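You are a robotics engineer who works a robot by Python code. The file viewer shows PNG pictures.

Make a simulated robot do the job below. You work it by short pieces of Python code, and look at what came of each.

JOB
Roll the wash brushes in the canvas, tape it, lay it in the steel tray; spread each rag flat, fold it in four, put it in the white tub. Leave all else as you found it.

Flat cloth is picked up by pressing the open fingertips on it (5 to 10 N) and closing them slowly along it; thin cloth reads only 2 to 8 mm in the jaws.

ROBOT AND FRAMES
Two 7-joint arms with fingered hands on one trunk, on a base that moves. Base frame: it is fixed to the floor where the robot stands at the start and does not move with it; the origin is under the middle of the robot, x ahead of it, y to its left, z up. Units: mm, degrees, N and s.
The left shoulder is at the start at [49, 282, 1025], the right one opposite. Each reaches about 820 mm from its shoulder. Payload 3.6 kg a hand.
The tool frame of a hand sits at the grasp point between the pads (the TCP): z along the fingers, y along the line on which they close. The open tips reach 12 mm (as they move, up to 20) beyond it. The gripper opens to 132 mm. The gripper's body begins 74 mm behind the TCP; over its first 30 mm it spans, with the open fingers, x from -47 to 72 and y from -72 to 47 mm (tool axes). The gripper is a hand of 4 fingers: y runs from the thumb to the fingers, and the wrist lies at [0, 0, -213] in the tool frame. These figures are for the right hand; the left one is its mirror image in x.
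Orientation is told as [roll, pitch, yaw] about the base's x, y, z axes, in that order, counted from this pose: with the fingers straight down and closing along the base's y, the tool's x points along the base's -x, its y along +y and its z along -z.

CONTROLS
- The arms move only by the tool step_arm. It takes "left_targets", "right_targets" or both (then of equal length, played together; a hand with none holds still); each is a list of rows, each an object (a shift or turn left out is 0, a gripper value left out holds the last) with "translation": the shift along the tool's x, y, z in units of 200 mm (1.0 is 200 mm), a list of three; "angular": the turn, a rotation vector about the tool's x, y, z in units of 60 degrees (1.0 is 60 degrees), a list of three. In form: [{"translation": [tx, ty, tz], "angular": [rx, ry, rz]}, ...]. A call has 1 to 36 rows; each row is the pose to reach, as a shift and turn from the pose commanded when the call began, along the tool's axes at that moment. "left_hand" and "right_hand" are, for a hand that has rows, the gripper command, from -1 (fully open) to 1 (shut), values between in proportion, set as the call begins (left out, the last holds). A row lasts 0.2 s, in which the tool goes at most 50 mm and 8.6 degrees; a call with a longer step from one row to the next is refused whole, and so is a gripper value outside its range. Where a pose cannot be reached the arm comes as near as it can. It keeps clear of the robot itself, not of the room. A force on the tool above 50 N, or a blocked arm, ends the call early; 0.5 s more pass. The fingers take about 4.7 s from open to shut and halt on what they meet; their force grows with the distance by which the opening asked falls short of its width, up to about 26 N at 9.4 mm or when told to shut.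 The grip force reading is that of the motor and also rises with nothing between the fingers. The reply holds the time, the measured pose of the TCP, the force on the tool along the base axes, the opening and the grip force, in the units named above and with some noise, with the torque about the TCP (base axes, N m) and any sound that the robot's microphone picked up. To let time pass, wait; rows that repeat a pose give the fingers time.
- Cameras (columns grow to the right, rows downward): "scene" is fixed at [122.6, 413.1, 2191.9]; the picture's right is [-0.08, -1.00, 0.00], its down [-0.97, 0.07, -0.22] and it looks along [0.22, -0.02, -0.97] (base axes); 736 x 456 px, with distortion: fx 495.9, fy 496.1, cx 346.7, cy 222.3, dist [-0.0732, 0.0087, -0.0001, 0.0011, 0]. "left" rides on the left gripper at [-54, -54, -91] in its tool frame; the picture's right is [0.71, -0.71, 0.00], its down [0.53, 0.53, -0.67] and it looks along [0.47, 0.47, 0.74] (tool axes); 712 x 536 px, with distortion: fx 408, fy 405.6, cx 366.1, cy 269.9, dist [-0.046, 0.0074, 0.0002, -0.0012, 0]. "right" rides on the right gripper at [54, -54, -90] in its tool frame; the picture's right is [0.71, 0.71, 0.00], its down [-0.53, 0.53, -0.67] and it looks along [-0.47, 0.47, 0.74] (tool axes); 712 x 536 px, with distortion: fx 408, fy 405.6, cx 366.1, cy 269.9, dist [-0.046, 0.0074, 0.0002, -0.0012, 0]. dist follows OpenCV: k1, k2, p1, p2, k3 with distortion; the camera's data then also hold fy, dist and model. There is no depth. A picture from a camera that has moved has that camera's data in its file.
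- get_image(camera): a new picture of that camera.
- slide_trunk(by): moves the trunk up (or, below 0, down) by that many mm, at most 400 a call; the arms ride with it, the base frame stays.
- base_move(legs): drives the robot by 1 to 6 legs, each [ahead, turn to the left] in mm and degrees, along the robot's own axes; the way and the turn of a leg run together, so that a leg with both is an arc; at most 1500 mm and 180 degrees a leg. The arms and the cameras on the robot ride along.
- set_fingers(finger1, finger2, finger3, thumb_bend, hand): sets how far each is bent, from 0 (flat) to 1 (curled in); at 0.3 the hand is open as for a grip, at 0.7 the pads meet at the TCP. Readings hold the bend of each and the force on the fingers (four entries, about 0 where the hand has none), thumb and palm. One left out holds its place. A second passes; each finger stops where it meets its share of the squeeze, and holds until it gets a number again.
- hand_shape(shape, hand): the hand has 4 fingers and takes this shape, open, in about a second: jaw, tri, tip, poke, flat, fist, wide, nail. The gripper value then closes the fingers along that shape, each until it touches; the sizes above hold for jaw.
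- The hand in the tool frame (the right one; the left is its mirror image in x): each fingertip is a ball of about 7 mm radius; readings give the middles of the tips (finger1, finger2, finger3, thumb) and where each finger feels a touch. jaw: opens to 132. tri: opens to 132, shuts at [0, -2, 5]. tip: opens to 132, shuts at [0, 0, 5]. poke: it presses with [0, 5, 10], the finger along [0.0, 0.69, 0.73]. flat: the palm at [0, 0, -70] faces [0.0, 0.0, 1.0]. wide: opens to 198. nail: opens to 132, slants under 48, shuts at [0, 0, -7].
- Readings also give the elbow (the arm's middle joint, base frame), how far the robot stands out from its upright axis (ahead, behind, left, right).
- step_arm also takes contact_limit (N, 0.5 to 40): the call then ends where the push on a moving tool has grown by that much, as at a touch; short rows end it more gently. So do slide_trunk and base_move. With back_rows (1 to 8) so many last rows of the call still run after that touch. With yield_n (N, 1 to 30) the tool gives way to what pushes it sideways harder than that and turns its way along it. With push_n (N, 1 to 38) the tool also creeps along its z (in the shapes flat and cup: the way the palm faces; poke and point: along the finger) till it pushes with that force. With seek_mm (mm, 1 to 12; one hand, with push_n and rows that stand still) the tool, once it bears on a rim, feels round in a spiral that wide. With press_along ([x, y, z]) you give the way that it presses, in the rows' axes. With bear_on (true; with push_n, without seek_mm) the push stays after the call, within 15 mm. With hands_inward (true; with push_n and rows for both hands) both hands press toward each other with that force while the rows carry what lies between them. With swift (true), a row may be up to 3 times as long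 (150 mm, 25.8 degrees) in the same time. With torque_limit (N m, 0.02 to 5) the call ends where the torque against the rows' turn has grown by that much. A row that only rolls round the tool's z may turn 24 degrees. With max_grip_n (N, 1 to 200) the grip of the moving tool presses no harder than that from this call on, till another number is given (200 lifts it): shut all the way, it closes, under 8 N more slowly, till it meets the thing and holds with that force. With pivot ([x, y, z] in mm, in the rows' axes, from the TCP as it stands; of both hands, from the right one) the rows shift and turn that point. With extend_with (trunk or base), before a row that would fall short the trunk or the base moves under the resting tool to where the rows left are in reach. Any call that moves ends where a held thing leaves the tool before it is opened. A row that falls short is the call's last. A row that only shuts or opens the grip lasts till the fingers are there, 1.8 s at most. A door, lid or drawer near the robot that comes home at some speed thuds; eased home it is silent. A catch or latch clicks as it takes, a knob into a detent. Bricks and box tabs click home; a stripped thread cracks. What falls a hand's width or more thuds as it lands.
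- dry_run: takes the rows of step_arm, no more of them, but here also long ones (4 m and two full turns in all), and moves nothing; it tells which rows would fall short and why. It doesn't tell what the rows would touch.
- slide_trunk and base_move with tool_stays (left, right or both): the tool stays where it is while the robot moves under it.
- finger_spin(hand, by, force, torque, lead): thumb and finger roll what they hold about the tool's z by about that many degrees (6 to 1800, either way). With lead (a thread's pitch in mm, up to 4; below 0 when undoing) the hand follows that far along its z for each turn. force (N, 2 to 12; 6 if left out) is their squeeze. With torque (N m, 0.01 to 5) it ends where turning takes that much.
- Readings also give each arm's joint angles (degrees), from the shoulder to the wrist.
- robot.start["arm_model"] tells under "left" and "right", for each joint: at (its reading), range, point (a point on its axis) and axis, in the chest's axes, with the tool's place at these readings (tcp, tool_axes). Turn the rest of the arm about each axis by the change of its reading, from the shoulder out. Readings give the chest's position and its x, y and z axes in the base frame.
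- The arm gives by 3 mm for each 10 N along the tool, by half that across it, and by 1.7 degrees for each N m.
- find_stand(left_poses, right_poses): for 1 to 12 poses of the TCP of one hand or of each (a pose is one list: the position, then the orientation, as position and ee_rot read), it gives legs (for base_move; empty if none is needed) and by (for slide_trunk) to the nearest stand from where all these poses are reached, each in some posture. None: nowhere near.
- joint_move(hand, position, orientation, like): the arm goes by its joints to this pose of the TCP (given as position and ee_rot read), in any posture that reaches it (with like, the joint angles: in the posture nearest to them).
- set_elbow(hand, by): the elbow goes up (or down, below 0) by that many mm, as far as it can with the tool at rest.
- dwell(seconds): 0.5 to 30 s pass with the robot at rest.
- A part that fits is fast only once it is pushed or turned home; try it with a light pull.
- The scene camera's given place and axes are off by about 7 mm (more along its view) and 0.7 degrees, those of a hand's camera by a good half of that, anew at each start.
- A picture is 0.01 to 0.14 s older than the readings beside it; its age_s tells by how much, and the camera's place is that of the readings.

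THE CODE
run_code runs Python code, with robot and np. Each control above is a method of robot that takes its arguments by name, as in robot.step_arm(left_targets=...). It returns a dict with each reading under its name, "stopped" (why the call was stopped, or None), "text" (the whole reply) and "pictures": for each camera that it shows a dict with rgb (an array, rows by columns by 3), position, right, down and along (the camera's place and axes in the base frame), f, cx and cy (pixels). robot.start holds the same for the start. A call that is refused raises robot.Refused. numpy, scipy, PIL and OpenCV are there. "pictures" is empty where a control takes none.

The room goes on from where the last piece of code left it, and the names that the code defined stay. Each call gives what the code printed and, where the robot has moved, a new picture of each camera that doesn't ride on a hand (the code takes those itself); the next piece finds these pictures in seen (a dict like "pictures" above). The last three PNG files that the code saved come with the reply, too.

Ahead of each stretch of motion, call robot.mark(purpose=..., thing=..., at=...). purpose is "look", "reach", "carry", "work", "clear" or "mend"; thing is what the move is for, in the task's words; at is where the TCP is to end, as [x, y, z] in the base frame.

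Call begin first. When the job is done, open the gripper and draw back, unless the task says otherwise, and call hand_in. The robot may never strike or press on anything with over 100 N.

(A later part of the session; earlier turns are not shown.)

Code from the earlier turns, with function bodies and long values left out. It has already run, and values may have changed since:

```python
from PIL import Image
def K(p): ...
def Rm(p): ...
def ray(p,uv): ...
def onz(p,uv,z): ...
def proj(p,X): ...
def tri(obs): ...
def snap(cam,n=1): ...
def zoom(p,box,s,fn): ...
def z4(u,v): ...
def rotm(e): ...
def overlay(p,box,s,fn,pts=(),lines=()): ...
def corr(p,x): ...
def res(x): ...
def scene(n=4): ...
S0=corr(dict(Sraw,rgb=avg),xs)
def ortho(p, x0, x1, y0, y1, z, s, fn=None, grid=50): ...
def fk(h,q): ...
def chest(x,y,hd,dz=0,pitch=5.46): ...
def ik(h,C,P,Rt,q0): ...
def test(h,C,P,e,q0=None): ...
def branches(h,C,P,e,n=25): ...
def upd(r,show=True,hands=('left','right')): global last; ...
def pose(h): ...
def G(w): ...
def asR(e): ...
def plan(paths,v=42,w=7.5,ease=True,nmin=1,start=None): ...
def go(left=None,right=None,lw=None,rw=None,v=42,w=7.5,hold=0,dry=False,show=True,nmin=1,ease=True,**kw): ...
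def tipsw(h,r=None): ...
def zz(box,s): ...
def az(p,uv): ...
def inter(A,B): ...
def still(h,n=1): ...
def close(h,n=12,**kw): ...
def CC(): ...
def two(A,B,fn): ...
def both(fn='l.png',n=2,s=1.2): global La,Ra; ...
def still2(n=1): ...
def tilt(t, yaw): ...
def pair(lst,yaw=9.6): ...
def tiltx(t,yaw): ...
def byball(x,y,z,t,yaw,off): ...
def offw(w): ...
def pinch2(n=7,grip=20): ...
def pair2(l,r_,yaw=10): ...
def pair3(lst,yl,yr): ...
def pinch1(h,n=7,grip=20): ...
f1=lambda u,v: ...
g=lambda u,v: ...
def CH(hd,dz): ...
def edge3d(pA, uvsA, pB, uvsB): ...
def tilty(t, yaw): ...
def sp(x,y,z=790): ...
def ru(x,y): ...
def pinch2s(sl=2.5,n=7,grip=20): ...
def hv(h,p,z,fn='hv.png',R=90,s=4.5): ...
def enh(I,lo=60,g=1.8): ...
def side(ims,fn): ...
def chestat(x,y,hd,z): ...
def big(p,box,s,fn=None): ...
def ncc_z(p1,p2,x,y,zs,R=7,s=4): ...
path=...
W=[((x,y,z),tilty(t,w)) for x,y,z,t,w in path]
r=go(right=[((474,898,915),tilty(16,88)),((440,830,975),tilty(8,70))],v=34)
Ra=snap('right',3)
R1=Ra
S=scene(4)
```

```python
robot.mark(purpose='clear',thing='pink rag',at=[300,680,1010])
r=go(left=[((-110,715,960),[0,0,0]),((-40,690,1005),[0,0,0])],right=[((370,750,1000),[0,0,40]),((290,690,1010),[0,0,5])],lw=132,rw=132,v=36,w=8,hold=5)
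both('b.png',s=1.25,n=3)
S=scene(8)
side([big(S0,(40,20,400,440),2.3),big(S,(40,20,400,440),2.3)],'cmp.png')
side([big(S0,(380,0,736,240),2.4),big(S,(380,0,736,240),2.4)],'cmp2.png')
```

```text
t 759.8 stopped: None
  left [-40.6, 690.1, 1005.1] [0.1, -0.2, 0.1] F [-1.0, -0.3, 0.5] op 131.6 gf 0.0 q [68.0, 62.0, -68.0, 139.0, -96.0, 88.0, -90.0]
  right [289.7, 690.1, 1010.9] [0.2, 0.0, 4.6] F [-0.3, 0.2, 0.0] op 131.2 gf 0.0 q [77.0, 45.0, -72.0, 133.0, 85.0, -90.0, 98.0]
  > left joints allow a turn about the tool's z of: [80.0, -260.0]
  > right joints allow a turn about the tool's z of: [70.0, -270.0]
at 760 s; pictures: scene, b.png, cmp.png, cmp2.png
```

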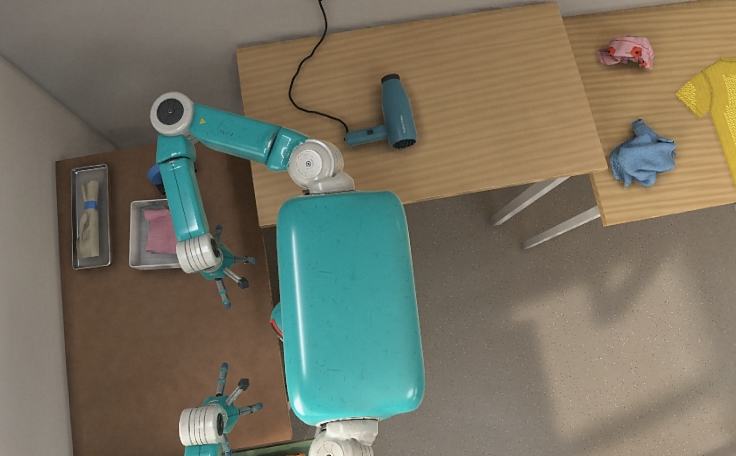

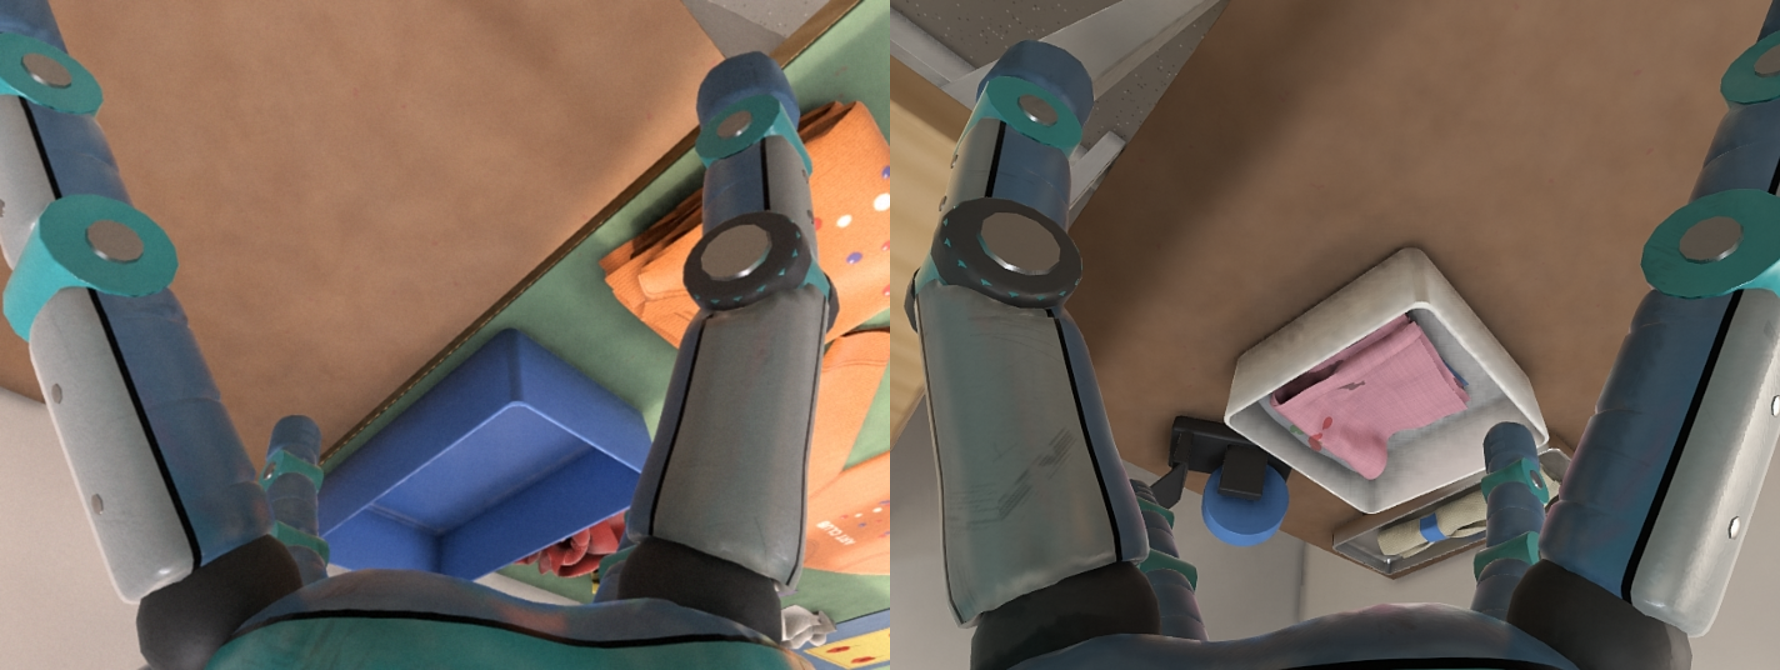

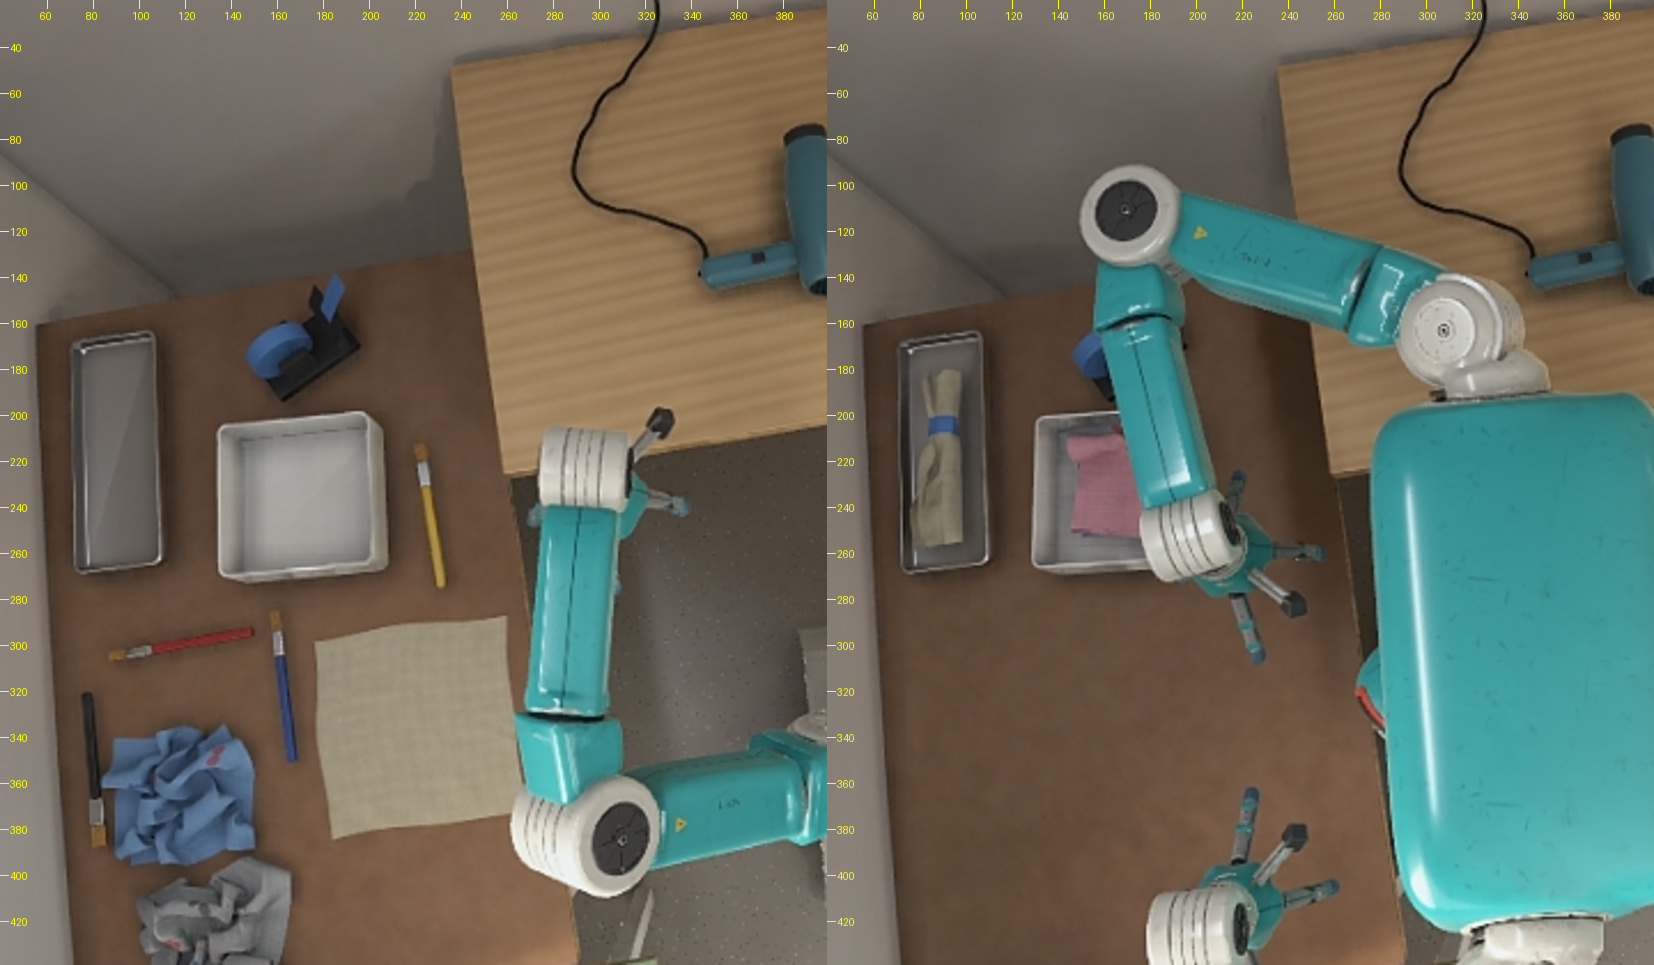

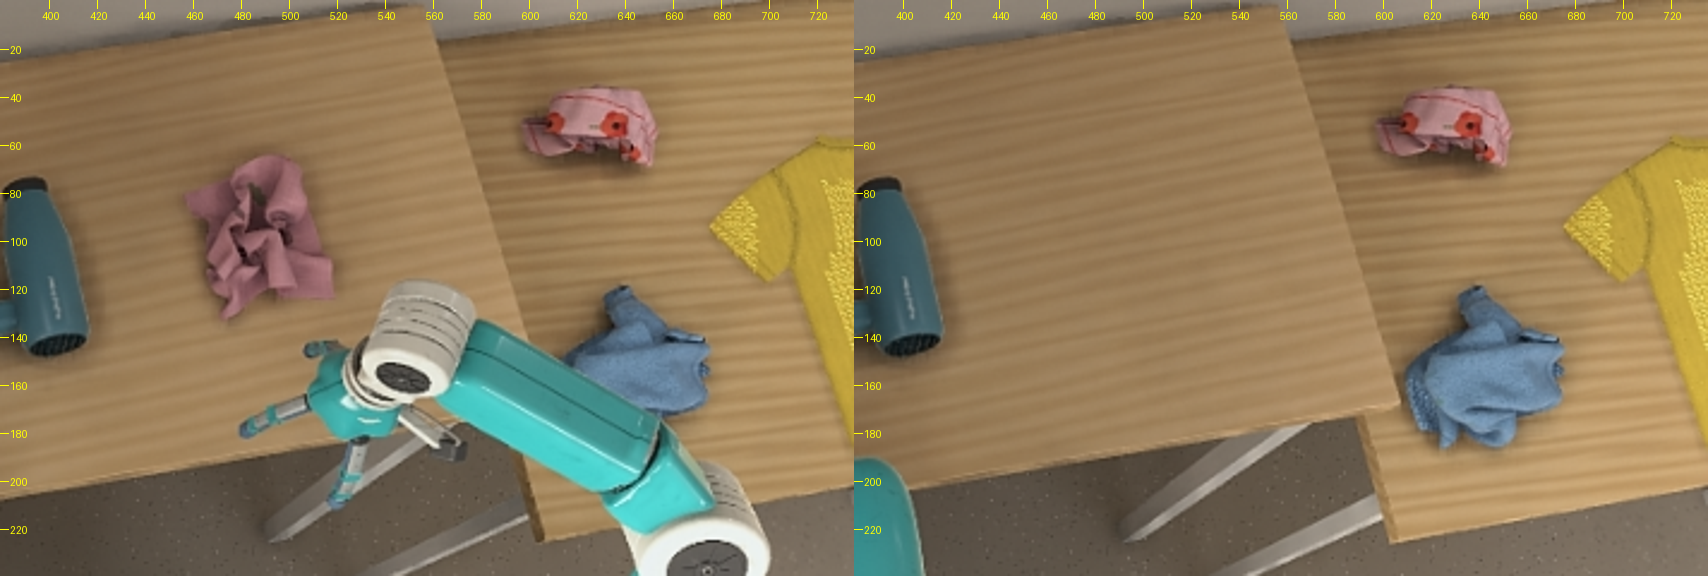

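```python
print('dark stain',tri([(R1,(505/1.5,203/1.5)),(Ra,((1352-890)/1.25,386/1.25))]))
print('red dot',tri([(R1,(374/1.5,214/1.5)),(Ra,((1327-890)/1.25,422/1.25))]))
print('rim corner',tri([(R1,(786/1.5,212/1.5)),(Ra,((1420-890)/1.25,303/1.25))]))
big(Ra,(250,180,580,470),4,'z.png')
```

```text
dark stain (array([426. , 858.3, 833.1]), [1.2, 1.2])
red dot (array([471.8, 881.1, 831.8]), [2.0, 2.0])
rim corner (array([330.4, 810.4, 854.7]), [2.1, 2.1])
at 760 s; pictures: z.png
```

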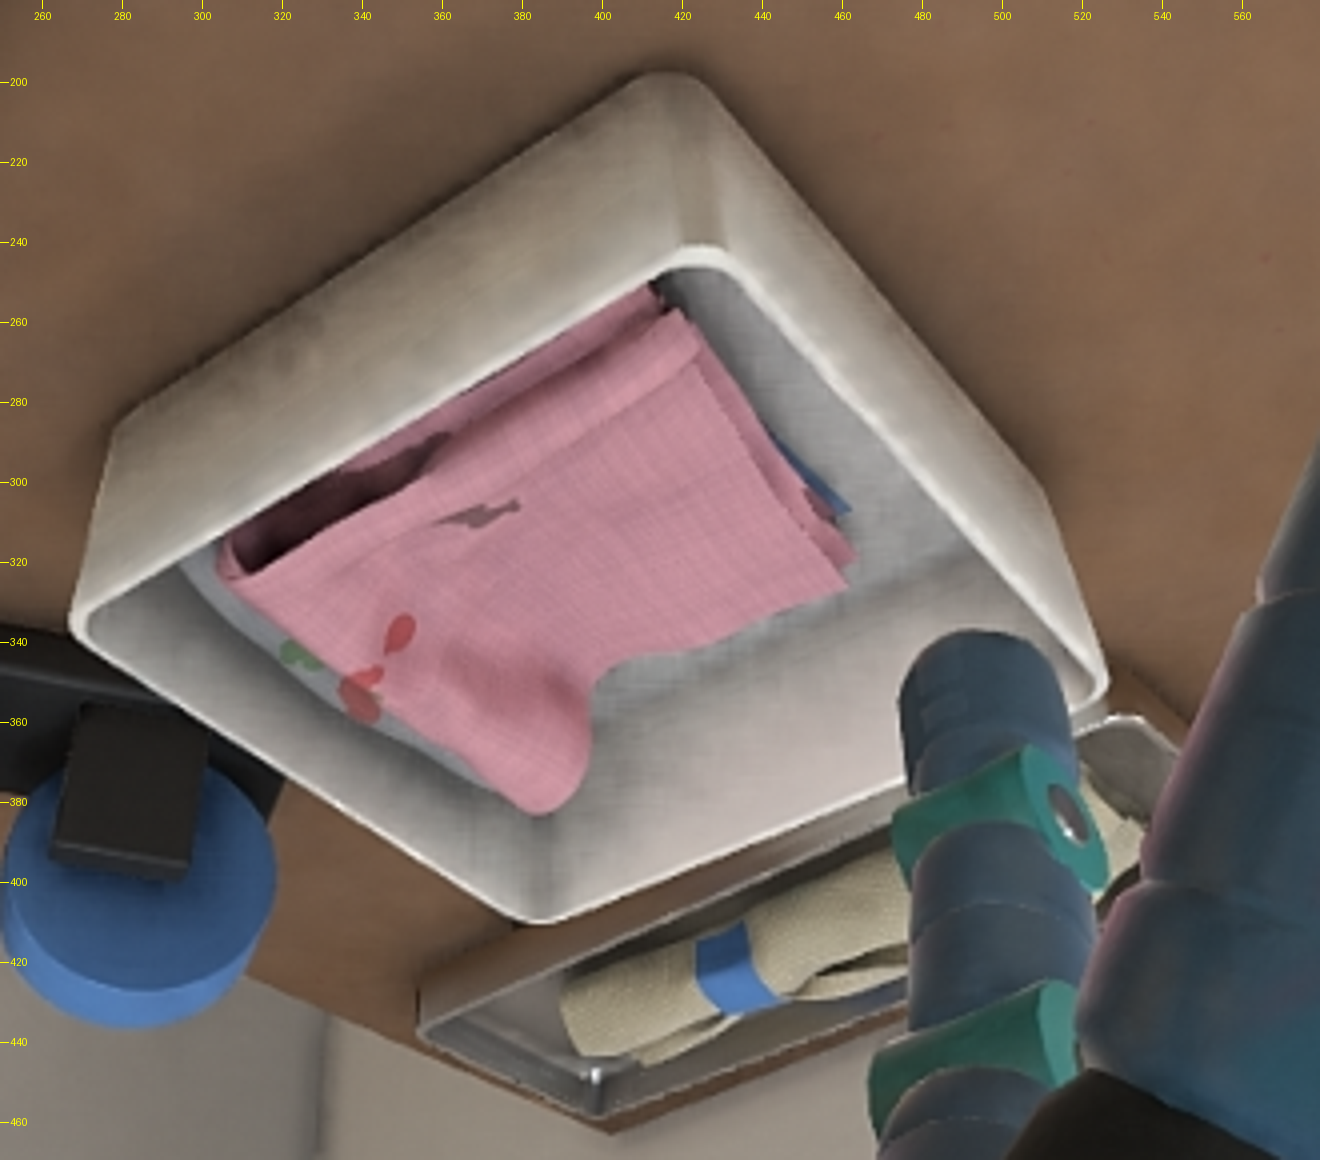

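Request:
hand_in()

```text
Handed in.
```

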